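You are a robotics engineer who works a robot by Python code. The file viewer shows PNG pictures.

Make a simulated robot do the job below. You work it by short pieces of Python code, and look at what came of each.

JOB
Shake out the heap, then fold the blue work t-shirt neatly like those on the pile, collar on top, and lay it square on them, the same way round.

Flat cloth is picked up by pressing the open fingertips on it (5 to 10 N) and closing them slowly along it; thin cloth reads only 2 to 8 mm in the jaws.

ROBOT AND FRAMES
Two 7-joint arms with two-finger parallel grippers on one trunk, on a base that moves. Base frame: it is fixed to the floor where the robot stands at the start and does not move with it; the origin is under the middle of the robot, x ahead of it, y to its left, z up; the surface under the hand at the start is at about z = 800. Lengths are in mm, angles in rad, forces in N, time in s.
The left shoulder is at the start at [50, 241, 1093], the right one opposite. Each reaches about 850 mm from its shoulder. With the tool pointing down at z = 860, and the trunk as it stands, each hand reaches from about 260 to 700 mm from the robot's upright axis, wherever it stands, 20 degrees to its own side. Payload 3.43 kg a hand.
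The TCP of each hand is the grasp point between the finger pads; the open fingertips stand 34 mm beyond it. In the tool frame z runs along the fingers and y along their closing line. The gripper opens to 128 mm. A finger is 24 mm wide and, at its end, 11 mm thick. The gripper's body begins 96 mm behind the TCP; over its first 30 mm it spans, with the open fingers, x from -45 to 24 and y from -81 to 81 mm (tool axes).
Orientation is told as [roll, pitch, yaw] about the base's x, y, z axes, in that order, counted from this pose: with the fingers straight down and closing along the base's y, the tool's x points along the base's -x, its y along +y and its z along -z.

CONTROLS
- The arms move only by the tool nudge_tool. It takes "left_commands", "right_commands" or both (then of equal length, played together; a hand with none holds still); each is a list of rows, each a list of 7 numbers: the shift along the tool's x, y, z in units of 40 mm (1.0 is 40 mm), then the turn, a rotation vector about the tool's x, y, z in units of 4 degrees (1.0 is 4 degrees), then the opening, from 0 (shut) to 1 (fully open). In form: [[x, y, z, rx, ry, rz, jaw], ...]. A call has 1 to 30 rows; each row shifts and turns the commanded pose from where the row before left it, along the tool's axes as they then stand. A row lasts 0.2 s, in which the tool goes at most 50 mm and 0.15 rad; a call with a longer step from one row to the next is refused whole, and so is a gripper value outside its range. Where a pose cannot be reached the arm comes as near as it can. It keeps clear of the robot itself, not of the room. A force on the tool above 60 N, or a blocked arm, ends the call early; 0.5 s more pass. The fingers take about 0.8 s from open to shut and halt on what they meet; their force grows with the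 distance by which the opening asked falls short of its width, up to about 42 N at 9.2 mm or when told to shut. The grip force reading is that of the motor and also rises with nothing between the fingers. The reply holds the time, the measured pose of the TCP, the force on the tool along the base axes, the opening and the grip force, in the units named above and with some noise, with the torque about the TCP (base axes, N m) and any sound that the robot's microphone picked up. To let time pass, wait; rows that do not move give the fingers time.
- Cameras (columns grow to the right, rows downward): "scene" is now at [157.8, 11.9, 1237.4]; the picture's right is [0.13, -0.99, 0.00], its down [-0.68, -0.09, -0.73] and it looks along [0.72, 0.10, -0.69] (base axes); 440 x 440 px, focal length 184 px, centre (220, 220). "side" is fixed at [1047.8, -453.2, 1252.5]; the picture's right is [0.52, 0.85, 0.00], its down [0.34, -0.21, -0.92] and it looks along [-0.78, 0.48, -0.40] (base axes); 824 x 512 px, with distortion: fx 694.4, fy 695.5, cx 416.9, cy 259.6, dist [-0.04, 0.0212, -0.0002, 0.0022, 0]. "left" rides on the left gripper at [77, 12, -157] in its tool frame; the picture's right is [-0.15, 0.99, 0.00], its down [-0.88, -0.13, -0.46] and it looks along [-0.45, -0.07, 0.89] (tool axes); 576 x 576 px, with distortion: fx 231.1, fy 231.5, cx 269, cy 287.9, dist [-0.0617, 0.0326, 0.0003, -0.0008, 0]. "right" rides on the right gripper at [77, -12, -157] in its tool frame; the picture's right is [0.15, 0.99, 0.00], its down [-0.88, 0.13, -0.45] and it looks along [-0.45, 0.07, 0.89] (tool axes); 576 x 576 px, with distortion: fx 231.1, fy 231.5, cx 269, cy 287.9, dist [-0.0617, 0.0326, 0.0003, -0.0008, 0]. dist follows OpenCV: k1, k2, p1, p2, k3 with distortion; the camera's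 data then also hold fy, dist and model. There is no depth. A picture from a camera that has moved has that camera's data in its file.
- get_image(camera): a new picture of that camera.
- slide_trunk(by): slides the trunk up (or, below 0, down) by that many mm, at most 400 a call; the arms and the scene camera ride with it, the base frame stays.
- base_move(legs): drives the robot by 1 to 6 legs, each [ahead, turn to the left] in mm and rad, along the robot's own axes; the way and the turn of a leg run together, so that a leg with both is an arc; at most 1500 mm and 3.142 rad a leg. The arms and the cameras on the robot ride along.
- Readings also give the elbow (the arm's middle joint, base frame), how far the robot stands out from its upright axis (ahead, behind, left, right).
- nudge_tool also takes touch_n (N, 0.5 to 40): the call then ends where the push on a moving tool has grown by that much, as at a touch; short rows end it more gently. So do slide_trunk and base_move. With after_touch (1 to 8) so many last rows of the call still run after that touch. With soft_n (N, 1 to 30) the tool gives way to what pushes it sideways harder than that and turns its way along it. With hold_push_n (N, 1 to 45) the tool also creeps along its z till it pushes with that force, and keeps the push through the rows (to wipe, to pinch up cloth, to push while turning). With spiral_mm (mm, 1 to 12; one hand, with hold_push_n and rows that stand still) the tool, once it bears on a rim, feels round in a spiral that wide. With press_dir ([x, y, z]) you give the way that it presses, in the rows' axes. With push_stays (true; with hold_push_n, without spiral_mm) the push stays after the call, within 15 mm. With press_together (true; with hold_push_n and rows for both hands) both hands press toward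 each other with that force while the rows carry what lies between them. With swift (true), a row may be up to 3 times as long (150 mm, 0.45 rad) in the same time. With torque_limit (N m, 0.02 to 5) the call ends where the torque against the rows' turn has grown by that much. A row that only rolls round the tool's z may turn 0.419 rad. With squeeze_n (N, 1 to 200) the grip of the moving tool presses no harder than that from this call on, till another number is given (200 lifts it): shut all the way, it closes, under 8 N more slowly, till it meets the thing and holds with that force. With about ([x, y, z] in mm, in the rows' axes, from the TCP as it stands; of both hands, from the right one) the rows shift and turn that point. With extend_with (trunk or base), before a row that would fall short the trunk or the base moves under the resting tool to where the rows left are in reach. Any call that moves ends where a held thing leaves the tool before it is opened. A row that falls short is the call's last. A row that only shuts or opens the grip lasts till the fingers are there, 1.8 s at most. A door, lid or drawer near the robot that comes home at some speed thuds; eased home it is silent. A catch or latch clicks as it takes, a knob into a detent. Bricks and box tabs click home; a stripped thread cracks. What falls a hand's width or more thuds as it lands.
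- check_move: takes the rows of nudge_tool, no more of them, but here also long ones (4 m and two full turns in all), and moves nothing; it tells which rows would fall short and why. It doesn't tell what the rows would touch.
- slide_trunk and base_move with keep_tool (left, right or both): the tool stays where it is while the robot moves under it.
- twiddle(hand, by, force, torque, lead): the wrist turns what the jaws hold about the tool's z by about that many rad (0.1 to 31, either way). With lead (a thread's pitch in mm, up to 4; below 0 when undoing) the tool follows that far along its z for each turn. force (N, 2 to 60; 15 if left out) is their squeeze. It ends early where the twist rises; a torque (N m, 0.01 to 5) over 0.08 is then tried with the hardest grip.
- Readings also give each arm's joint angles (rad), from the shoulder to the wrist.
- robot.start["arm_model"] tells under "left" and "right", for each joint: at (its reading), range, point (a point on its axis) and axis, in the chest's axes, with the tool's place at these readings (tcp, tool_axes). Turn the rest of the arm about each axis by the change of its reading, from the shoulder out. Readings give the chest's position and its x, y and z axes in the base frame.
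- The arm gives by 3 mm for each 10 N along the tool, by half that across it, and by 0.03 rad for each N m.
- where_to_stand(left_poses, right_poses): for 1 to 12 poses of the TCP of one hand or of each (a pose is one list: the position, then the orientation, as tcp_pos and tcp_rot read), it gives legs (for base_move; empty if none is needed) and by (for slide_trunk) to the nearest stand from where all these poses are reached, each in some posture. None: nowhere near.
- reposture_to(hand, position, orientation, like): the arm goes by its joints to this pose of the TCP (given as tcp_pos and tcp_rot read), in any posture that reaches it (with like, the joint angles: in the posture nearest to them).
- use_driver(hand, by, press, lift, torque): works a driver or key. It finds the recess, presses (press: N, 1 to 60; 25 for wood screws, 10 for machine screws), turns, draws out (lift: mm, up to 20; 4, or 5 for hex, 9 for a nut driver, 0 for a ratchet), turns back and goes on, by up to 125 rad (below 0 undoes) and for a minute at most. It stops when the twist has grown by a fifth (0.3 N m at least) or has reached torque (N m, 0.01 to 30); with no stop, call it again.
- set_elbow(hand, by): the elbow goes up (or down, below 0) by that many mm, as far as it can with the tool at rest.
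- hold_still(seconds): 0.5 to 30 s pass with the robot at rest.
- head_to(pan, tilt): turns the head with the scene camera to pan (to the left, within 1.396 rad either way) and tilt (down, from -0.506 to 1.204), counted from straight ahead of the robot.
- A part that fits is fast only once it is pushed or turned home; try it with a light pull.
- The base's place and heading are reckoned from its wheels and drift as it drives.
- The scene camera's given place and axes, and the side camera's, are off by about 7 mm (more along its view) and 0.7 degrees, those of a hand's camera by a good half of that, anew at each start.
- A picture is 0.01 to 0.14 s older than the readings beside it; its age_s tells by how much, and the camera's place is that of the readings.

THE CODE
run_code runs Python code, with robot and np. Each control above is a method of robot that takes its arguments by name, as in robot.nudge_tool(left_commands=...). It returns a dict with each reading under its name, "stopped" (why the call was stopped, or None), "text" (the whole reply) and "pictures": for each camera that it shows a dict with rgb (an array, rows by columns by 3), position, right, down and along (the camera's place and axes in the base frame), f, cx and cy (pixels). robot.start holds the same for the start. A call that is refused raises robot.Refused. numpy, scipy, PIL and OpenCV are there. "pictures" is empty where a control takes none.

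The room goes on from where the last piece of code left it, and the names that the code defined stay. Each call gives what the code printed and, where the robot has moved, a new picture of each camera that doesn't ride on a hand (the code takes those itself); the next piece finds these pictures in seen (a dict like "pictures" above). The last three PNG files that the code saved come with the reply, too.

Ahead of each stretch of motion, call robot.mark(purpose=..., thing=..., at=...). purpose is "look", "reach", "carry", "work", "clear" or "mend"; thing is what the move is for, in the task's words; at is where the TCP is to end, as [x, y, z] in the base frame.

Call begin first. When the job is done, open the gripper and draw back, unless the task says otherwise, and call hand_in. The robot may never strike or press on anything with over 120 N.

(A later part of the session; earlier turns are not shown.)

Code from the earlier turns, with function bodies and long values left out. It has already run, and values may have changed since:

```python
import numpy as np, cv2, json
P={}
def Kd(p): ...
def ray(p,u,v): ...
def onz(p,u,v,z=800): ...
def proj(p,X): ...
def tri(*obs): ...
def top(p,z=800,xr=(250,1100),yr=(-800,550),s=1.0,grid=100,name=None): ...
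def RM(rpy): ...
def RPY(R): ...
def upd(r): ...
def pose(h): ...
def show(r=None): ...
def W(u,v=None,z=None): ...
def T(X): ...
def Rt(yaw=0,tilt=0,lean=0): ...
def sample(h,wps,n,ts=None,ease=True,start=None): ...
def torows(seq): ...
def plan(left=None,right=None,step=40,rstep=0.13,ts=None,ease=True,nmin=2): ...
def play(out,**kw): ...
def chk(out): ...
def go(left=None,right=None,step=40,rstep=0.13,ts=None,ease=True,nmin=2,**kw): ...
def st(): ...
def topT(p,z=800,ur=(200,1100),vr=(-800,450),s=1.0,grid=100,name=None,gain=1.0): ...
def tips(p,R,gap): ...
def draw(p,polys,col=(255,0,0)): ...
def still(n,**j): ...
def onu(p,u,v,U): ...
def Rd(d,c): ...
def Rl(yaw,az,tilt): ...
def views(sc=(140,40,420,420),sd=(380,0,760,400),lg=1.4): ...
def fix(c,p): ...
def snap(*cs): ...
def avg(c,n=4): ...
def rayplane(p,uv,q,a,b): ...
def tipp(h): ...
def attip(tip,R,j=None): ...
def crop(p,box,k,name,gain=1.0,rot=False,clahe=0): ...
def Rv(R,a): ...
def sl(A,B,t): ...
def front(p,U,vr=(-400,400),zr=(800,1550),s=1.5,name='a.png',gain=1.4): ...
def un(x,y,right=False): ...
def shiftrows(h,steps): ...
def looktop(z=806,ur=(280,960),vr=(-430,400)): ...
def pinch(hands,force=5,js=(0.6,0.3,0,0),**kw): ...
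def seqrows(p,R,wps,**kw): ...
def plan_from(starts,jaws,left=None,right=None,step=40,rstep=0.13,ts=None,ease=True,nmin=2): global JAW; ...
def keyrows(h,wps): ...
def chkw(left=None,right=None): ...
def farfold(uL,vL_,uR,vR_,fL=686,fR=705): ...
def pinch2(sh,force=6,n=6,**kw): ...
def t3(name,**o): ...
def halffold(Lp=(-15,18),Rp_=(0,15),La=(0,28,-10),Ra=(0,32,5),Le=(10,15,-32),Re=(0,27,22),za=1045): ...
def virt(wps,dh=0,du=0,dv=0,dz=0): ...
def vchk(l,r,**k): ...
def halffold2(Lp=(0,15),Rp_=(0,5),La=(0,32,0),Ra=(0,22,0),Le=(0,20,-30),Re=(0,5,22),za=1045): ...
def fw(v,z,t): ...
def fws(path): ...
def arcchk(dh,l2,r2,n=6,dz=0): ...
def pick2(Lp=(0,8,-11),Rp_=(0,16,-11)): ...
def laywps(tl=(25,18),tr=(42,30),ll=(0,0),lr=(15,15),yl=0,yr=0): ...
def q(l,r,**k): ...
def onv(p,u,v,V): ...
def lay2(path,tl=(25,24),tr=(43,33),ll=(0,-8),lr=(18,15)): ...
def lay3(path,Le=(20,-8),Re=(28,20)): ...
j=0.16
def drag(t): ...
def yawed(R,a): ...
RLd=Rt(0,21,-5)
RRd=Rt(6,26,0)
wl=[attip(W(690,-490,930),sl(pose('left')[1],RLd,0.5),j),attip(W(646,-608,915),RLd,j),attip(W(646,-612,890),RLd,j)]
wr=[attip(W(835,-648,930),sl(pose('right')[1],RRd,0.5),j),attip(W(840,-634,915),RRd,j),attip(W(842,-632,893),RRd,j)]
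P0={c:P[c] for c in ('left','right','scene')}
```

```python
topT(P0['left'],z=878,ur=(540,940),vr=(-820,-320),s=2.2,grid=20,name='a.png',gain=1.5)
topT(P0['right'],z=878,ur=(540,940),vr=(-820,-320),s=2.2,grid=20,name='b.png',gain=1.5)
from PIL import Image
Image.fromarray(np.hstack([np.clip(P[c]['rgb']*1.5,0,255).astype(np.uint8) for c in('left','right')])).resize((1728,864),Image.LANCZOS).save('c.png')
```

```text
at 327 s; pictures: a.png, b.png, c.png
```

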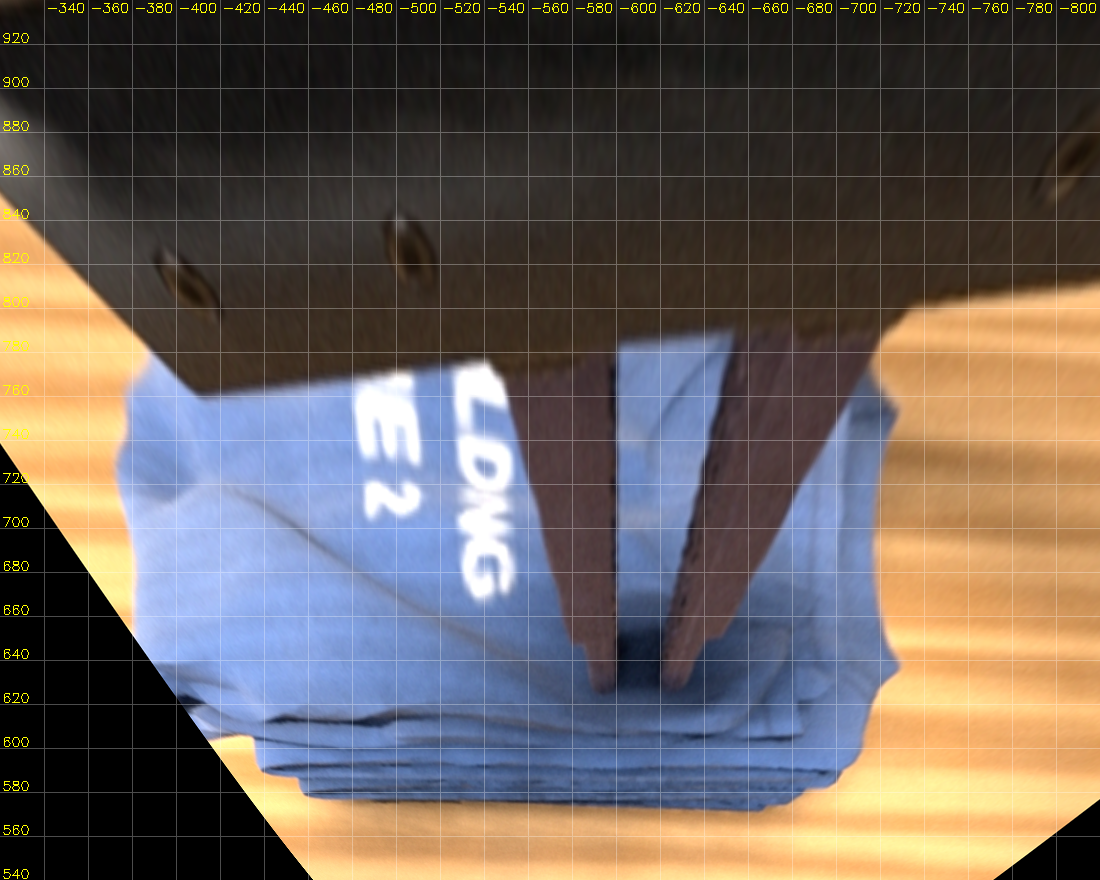

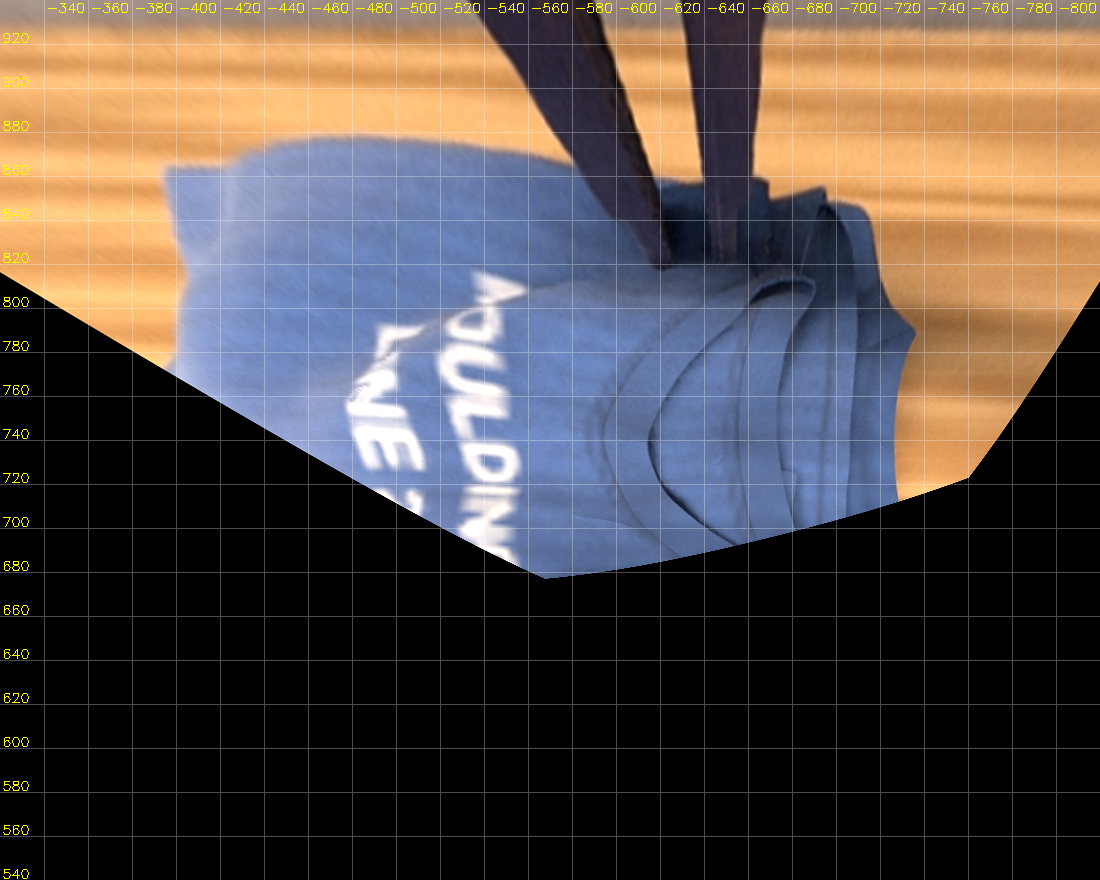

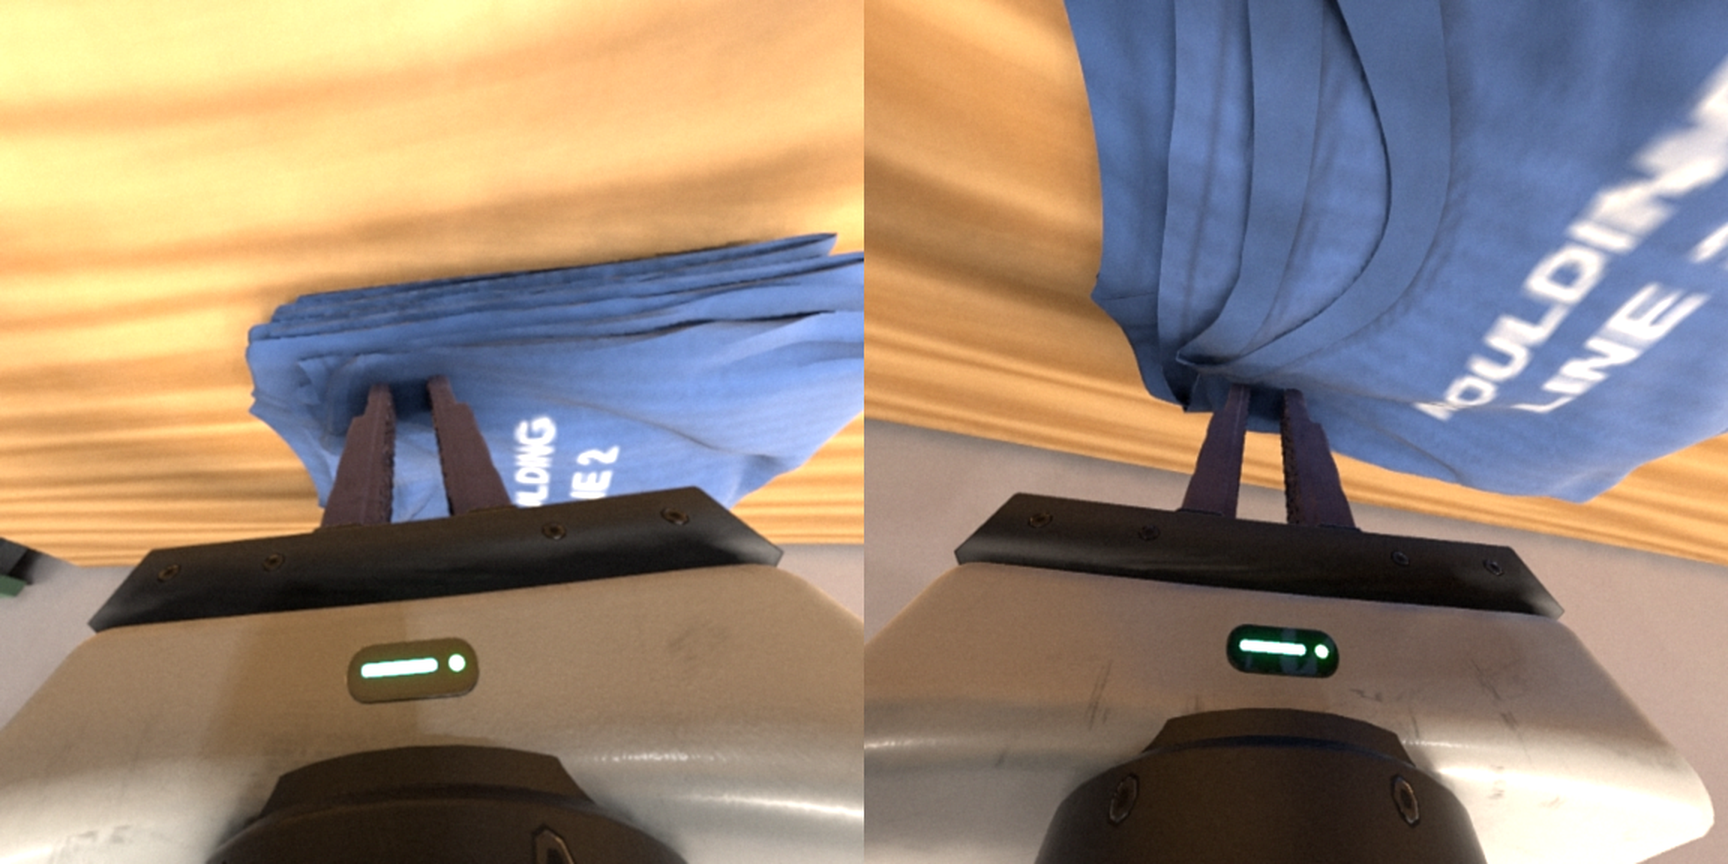

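```python
robot.mark(purpose='mend',thing='upper half of the blue work t-shirt',at=list(W(633,-684,903)))
r=go([attip(W(645,-686,871.4),RLd,j)],[attip(W(845,-697,871.8),RRd,j)],step=7,ease=False)
st()
for c in ('left','right','scene'): avg(c,3)
topT(P['left'],z=878,ur=(540,940),vr=(-820,-320),s=2.2,grid=20,name='a.png',gain=1.5)
topT(P['right'],z=878,ur=(540,940),vr=(-820,-320),s=2.2,grid=20,name='b.png',gain=1.5)
Image.fromarray(np.hstack([np.clip(P[c]['rgb']*1.5,0,255).astype(np.uint8) for c in('left','right')])).resize((1728,864),Image.LANCZOS).save('c.png')
```

```text
left uvz [ 633.  -682.6  902.9] dir [ 0.36 -0.09 -0.93] close [ 0.03  1.   -0.08] F [-1.6  2.4  3.9] gap 20.8 gf 0.7 q [1.419, -0.154, -1.702, 1.267, -1.99, 1.183, -1.986]
right uvz [ 830.5 -698.2  902.7] dir [ 0.43  0.04 -0.9 ] close [-0.1   0.99 -0.01] F [-0.1  2.7  1.7] gap 20.1 gf 0.6 q [1.536, 0.543, -1.859, 1.223, -1.911, 1.035, -2.054]
t 329.4 base [267.6, -651.3, 0.562] chest [266.1, -649.7, 1216.4] stopped None
at 329 s; pictures: scene, side, a.png, b.png, c.png
```

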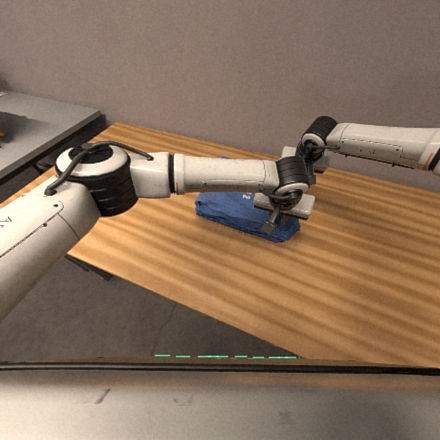

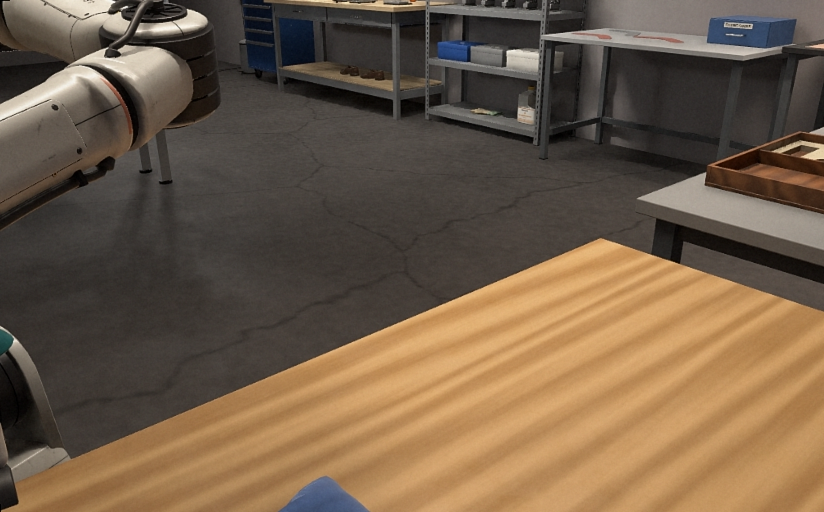

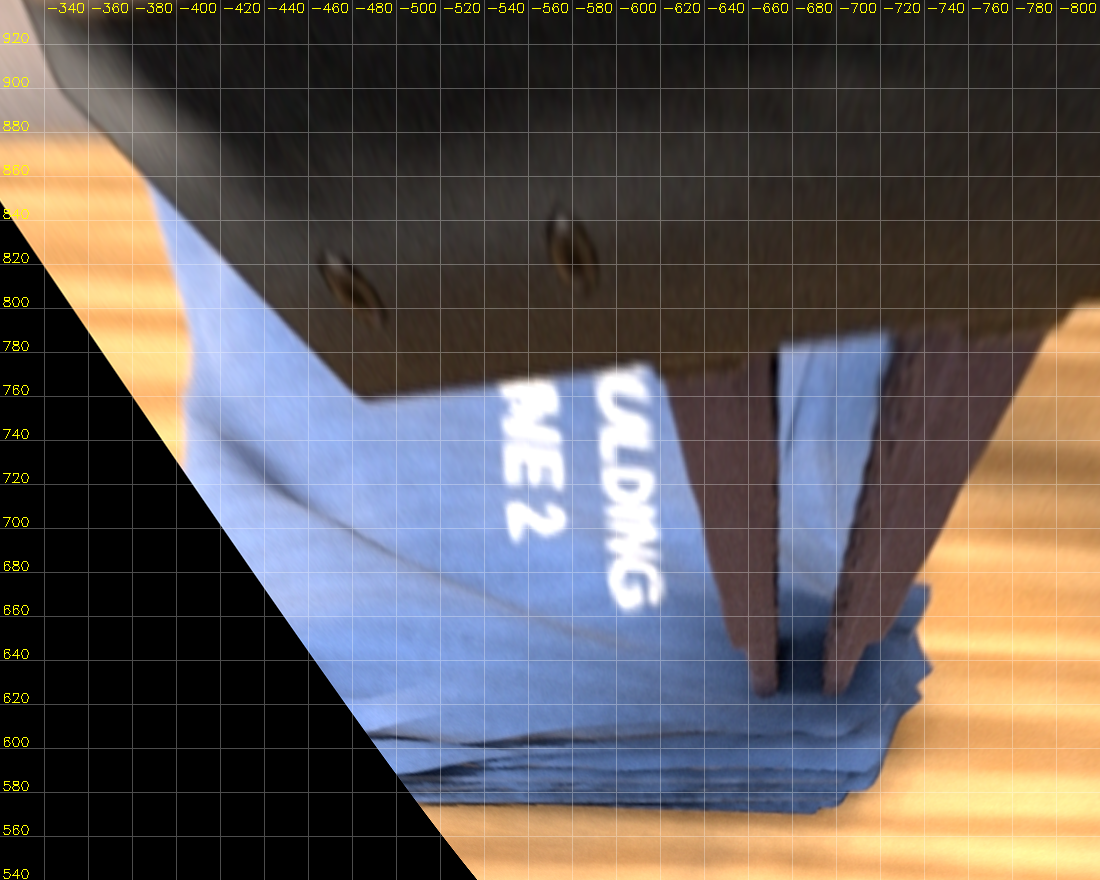

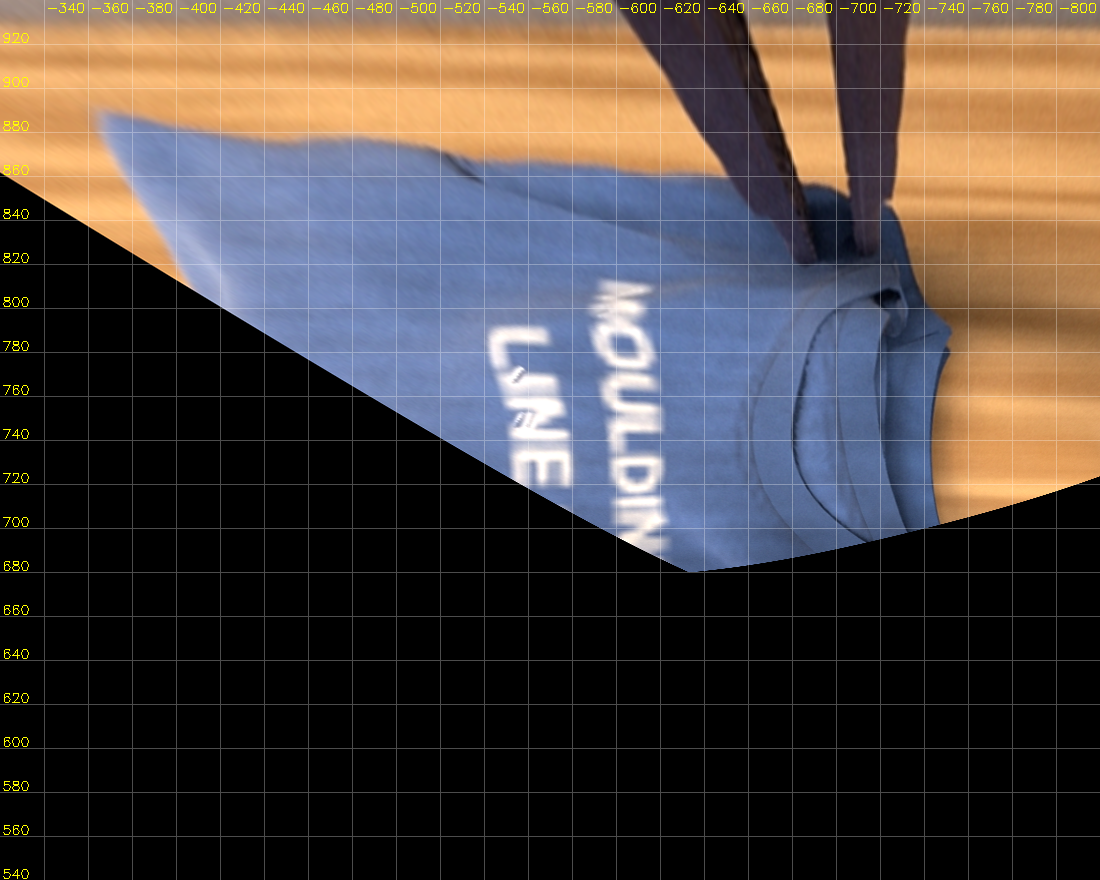

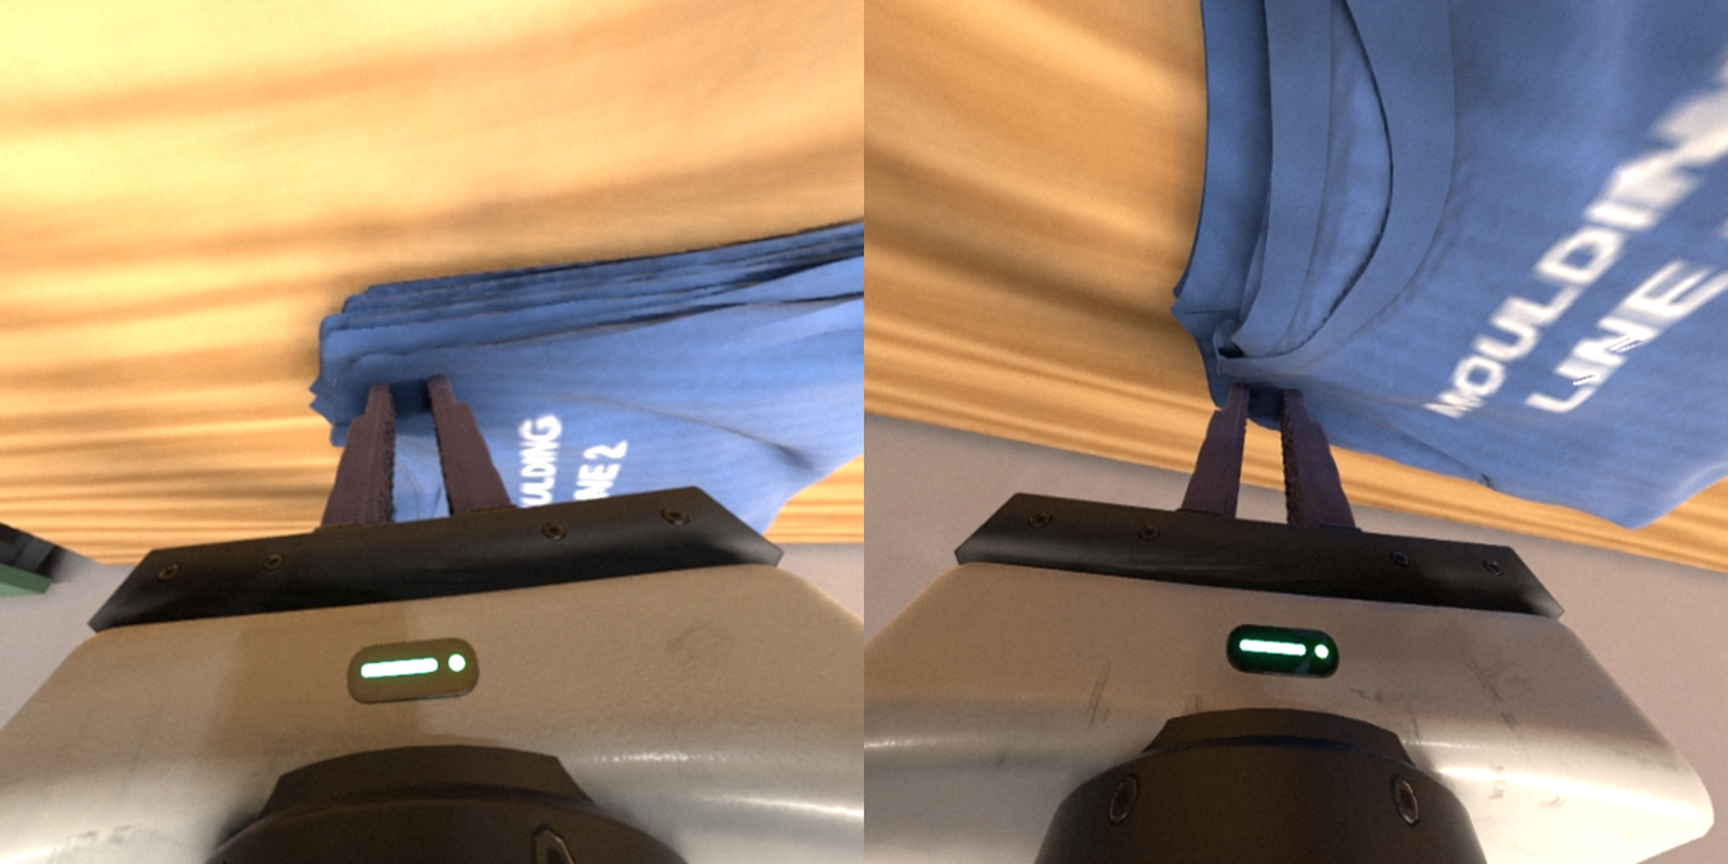

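```python
avg('side',3)
t3('far fold corner',side=(325,477),right=(512.7,351.3))
crop(P['right'],(170,120,330,310),6,'a.png',1.6)
crop(P['left'],(180,170,340,330),6,'b.png',1.5)
crop(P['scene'],(160,120,340,270),6,'c.png',1.3)
print(T(P['right']['position']),T(P['left']['position']))
```

```text
far fold corner [ 746.6 -554.6  997.3] [54.7 54.7]
[ 694.06279384 -723.50901045 1008.9       ] [ 504.83783099 -656.79864068 1019.5       ]
at 329 s; pictures: a.png, b.png, c.png
```

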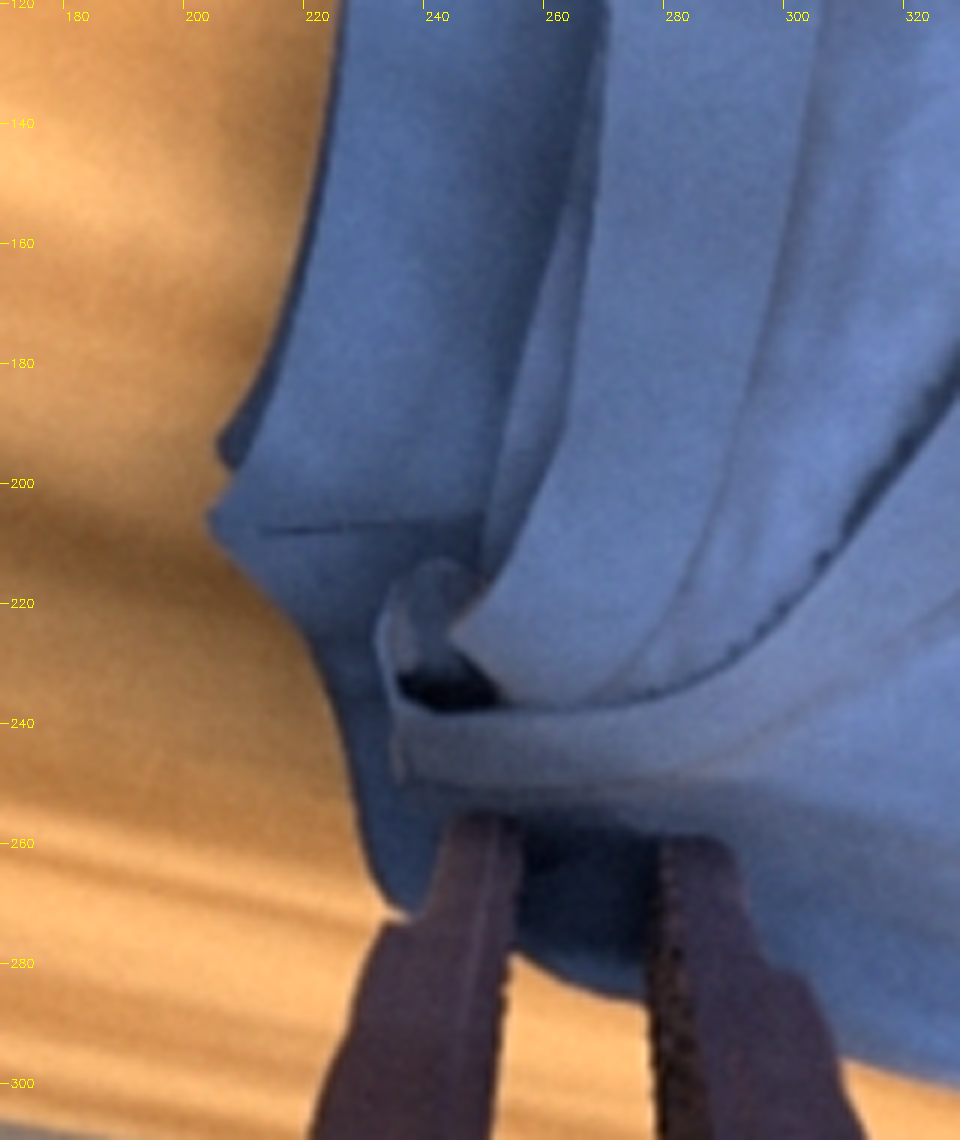

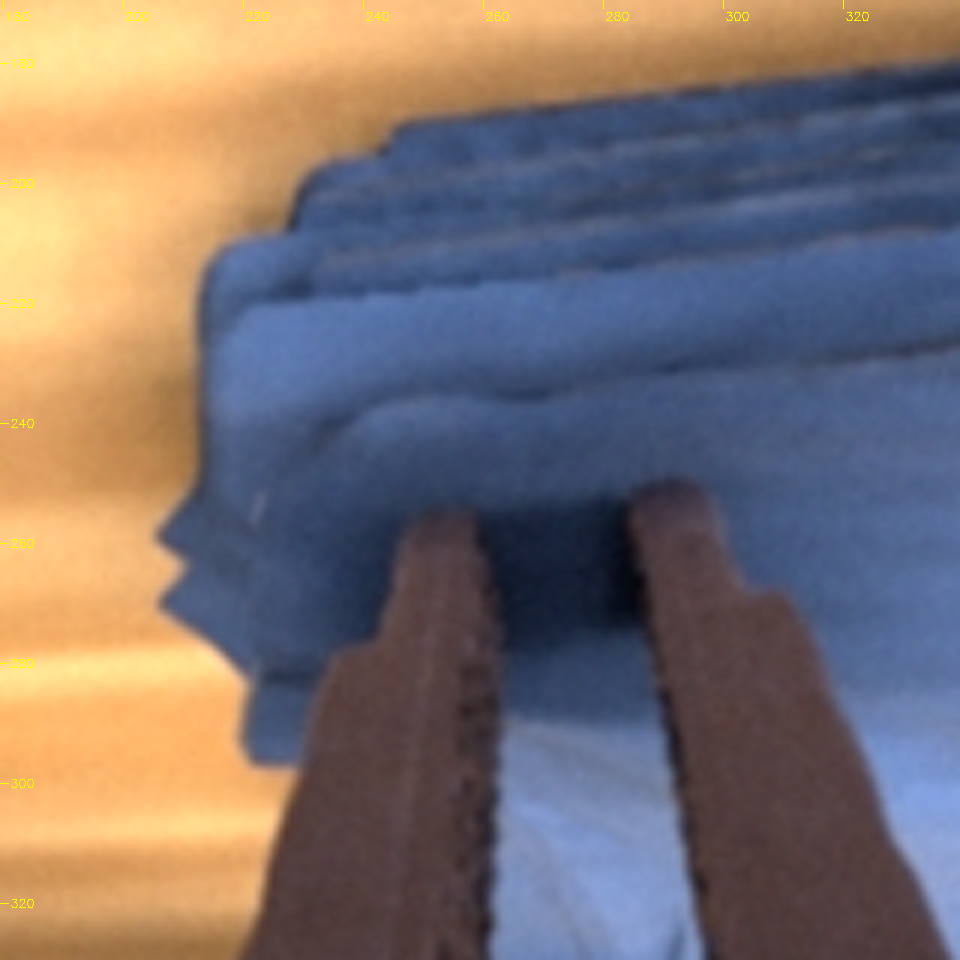

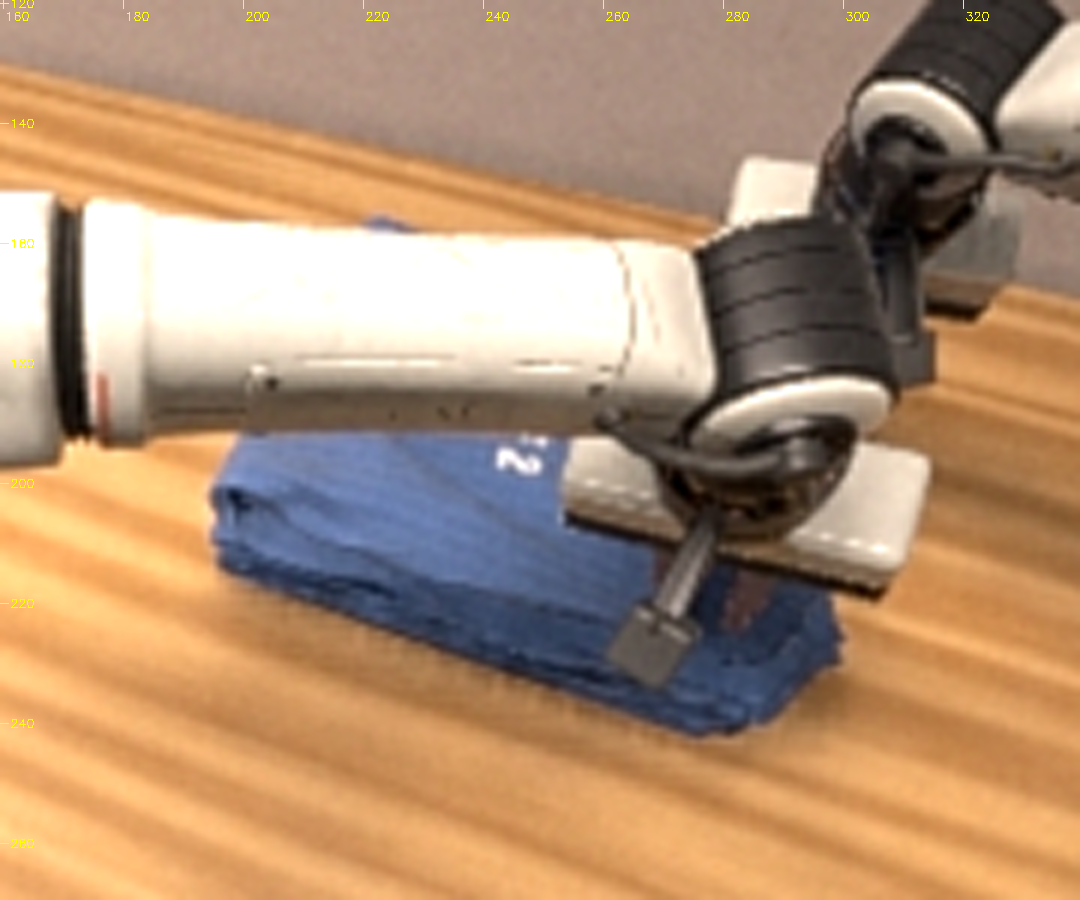

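```python
t3('near fold corner',side=(325,477),scene=(195.3,200))
t3('far fold corner',scene=(222,175.7),right=(512.7,351.3))
crop(P['scene'],(185,185,245,230),16,'a.png',1.6)
crop(P['side'],(260,460,400,512),7,'b.png',1.4)
crop(P['left'],(380,120,576,380),5,'c.png',1.3)
```

```text
near fold corner [ 598.  -435.   912.9] [10.5 10.5]
far fold corner [ 820.6 -444.3  883.4] [32.8 32.8]
at 329 s; pictures: a.png, b.png, c.png
```

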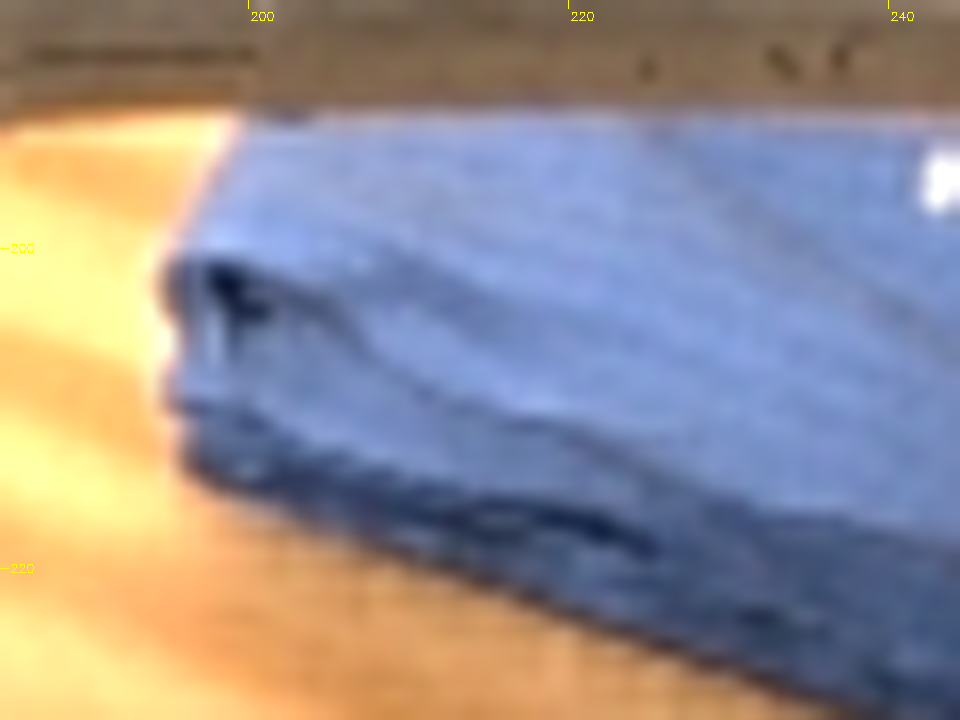

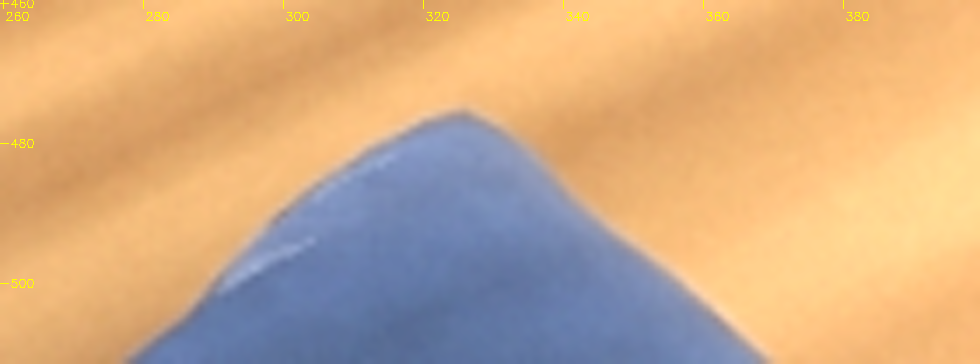

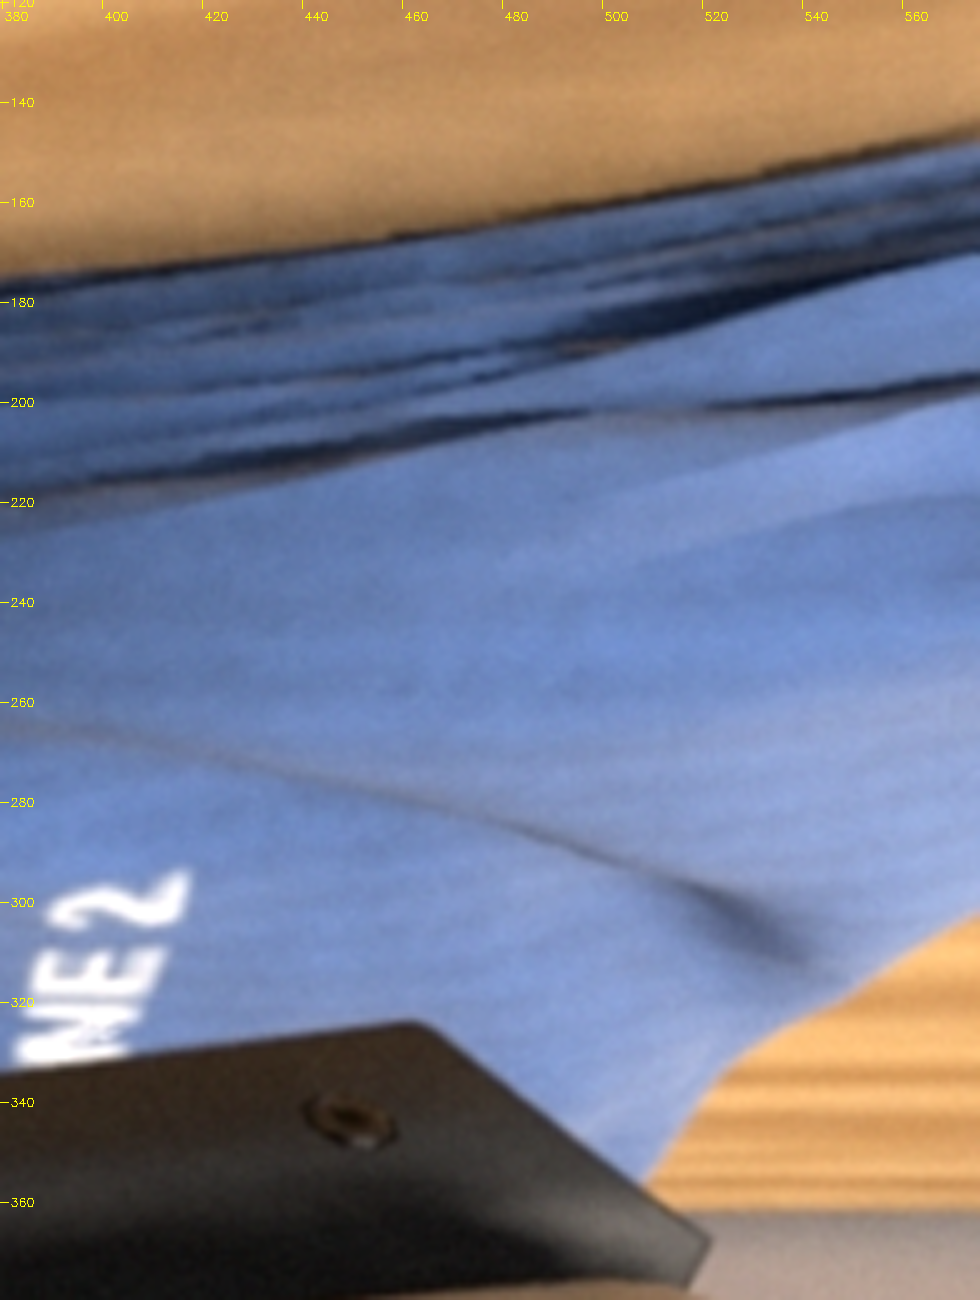

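```python
robot.mark(purpose='mend',thing='upper half of the blue work t-shirt',at=list(W(633,-695,903)))
r=go([attip(W(645,-698,871.0),RLd,j)],[attip(W(845,-712,870.6),RRd,j)],step=6,ease=False)
st()
for c in ('left','right'): avg(c,2)
P1={c:P[c] for c in ('left','right')}
pl=T(tipp('left'));pr=T(tipp('right'));print(pl,pr)
robot.mark(purpose='clear',thing='blue work t-shirt',at=list(W(pl[0]-12,pl[1],985)))
wl=[attip(W(pl[0],pl[1],890),RLd,j),attip(W(pl[0],pl[1]+2,950),RLd,j)]
wr=[attip(W(pr[0],pr[1],890),RRd,j),attip(W(pr[0],pr[1]+2,950),RRd,j)]
if chkw(wl,wr):
    r=go(wl,wr,step=25)
st()
for c in ('left','right','scene'): avg(c,3)
topT(P['left'],z=878,ur=(540,940),vr=(-820,-320),s=2.2,grid=20,name='a.png',gain=1.5)
topT(P['right'],z=878,ur=(540,940),vr=(-820,-320),s=2.2,grid=20,name='b.png',gain=1.5)
Image.fromarray(np.hstack([np.clip(P[c]['rgb']*1.5,0,255).astype(np.uint8) for c in('left','right')])).resize((1728,864),Image.LANCZOS).save('c.png')
```

```text
left uvz [ 632.4 -695.7  903. ] dir [ 0.36 -0.09 -0.93] close [ 0.03  1.   -0.08] F [-1.4  4.3  2.9] gap 20.8 gf 0.6 q [1.415, -0.194, -1.7, 1.23, -1.983, 1.19, -1.984]
right uvz [ 829.9 -714.5  901.5] dir [ 0.44  0.05 -0.9 ] close [-0.1   0.99  0.  ] F [0.9 2.2 2.8] gap 20.1 gf 0.3 q [1.536, 0.597, -1.861, 1.269, -1.922, 1.018, -2.053]
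t 330.4 base [267.6, -651.3, 0.562] chest [266.4, -650.0, 1216.3] stopped None
[ 644.51998241 -698.61239927  871.35991283] [ 844.70001463 -712.88054318  870.94425971]
every row is in reach
left uvz [ 632.  -694.3  980.3] dir [ 0.35 -0.1  -0.93] close [ 0.04  1.   -0.09] F [-1.3 -0.9 -1.1] gap 20.5 gf 0.1 q [1.548, -0.169, -1.597, 1.292, -1.876, 1.3, -2.009]
right uvz [ 830.5 -714.   978.3] dir [ 0.43  0.04 -0.9 ] close [-0.1   0.99 -0.  ] F [ 1.   1.7 -2.2] gap 20.1 gf 0.1 q [1.663, 0.623, -1.81, 1.319, -1.843, 1.161, -2.105]
t 332.4 base [267.6, -651.3, 0.562] chest [266.8, -650.1, 1216.3] stopped None
at 332 s; pictures: scene, side, a.png, b.png, c.png
```

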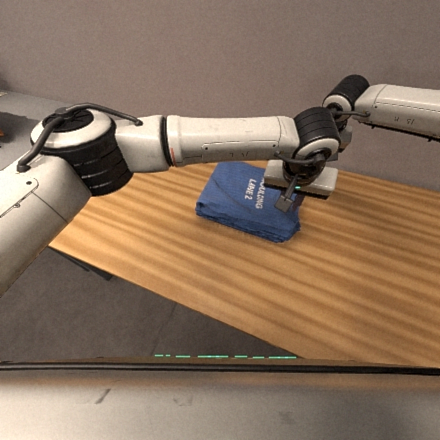

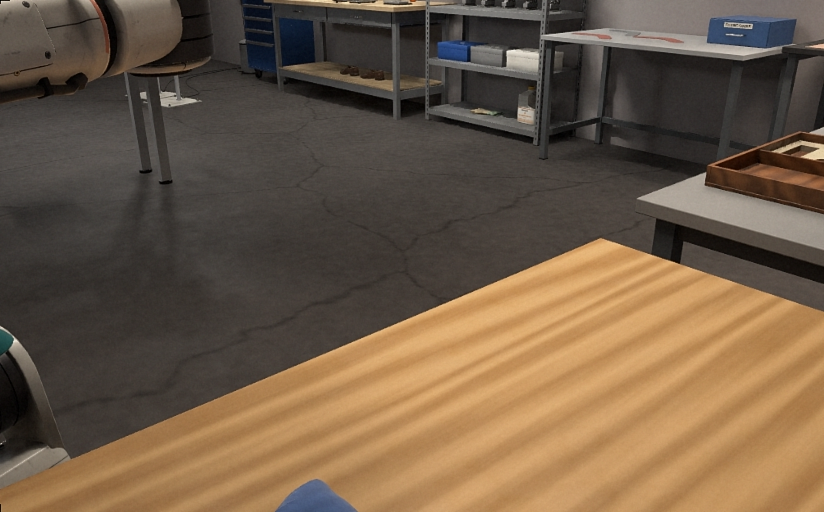

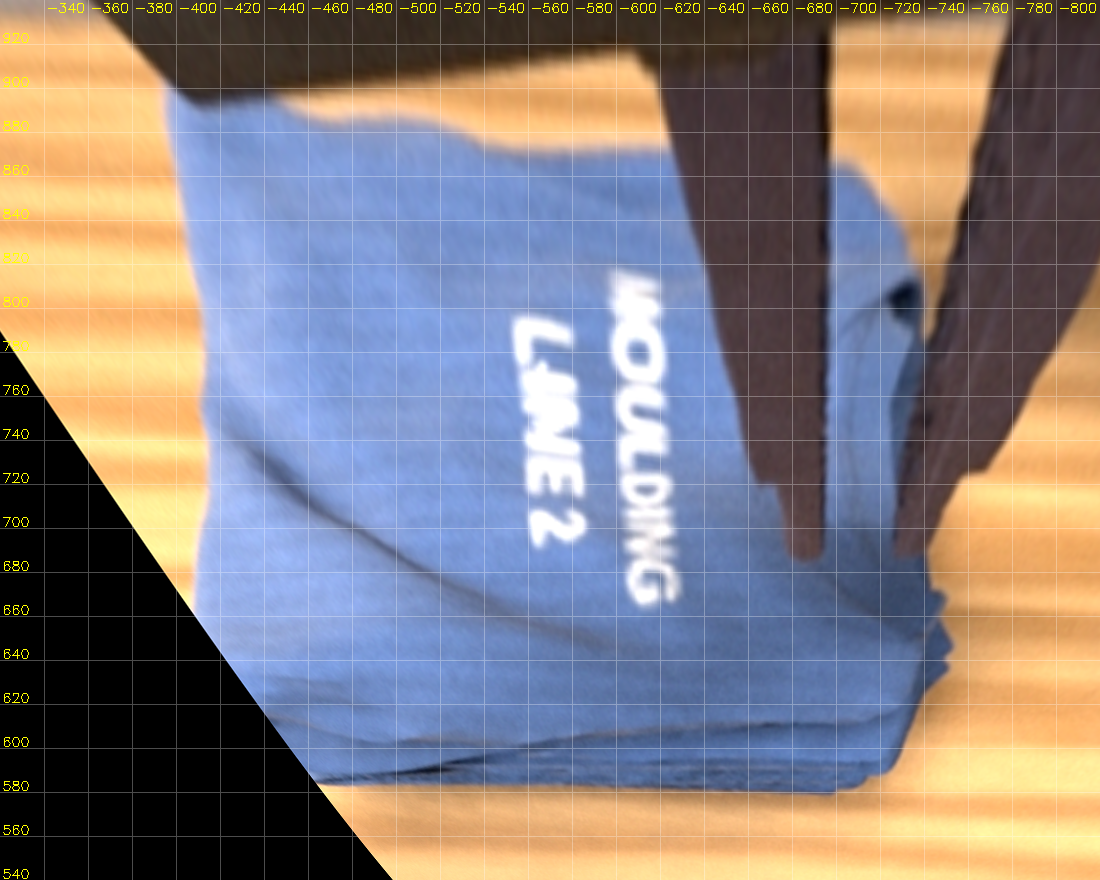

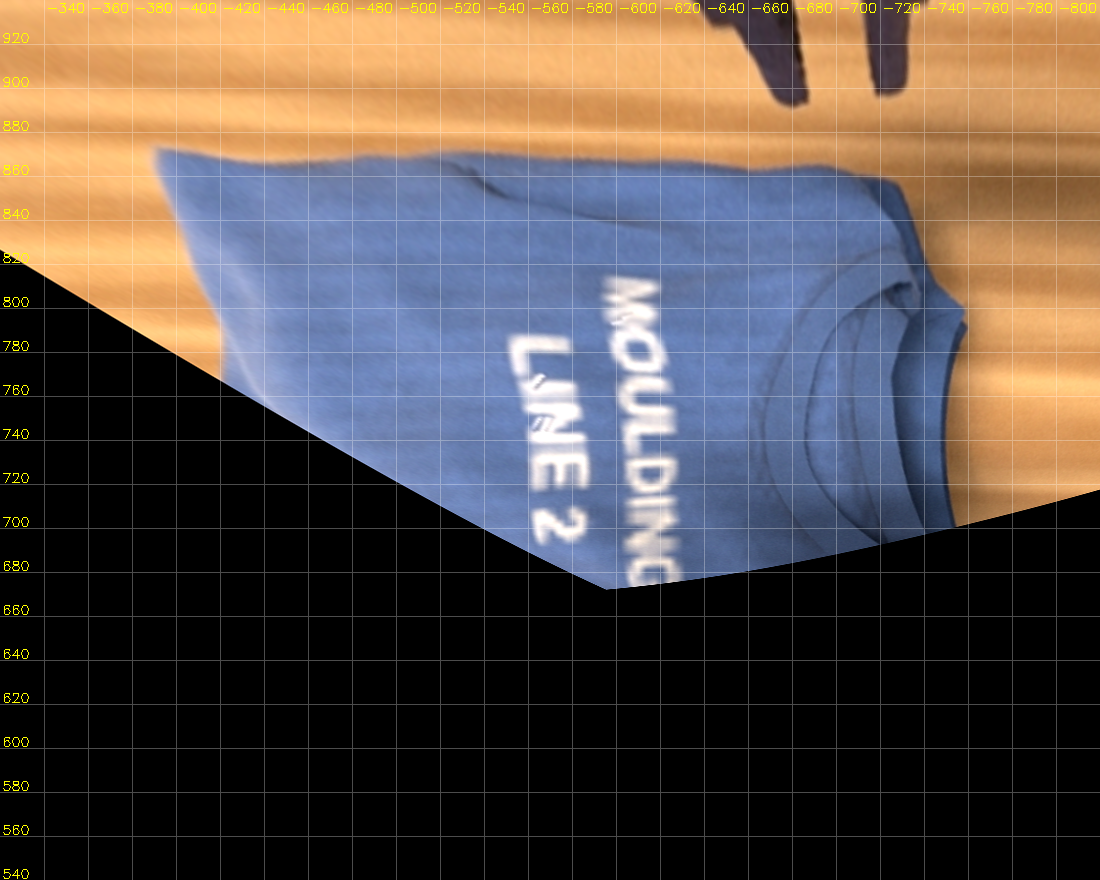

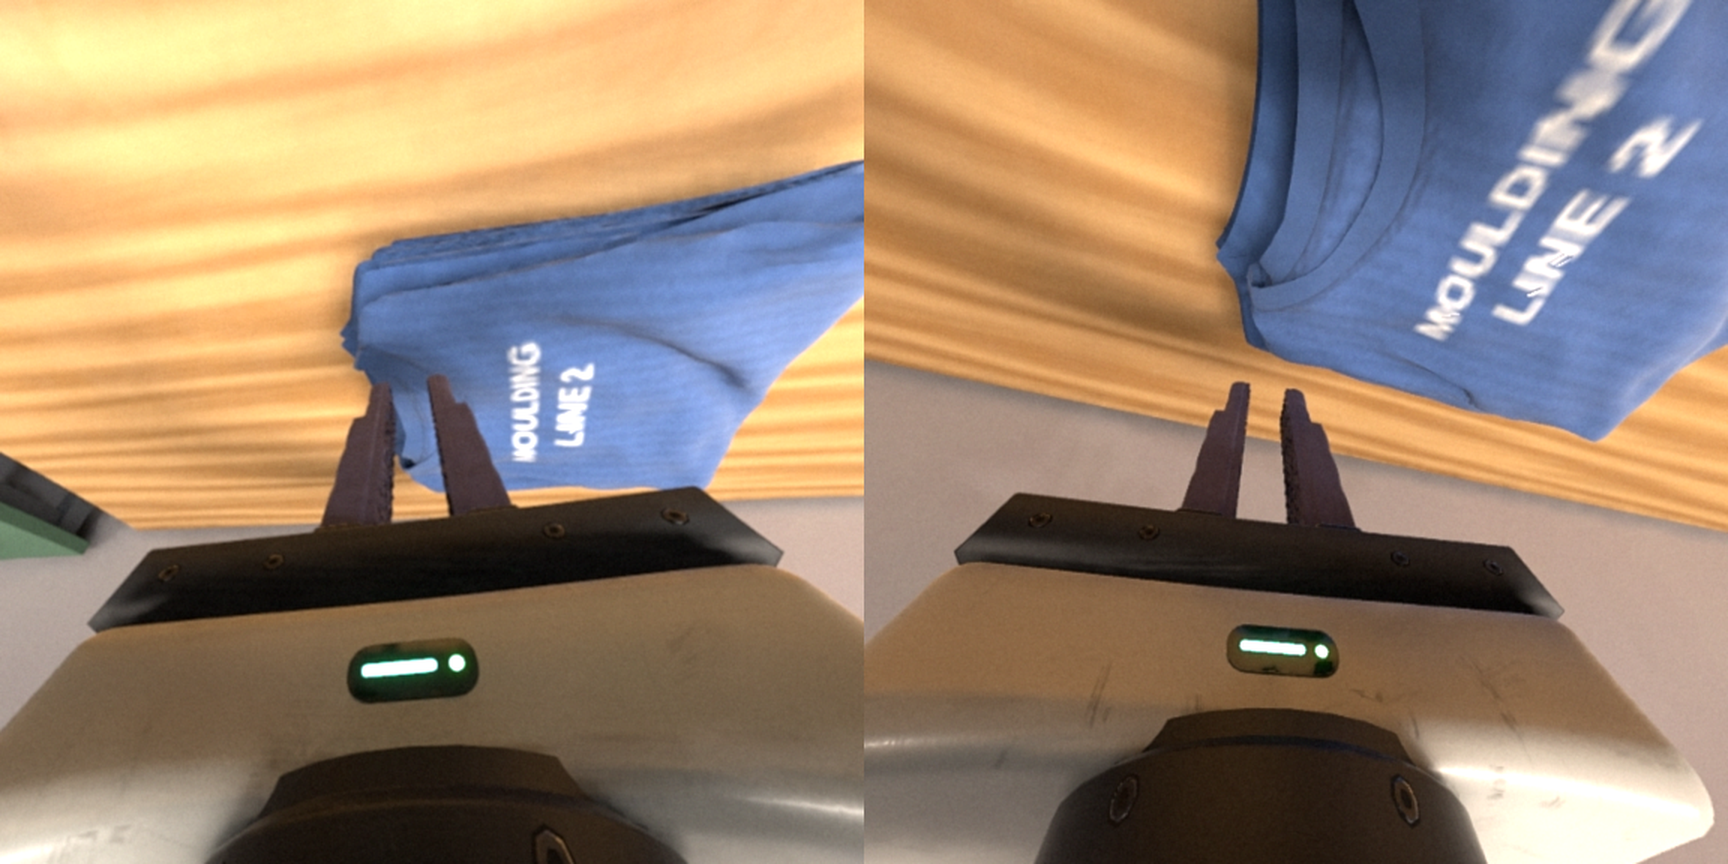

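```python
crop(P['scene'],(180,140,320,255),8,'a.png',1.5)
crop(P['right'],(210,130,330,270),7,'b.png',1.7)
crop(P['left'],(210,140,330,340),5,'c.png',1.5)
```

```text
at 332 s; pictures: a.png, b.png, c.png
```

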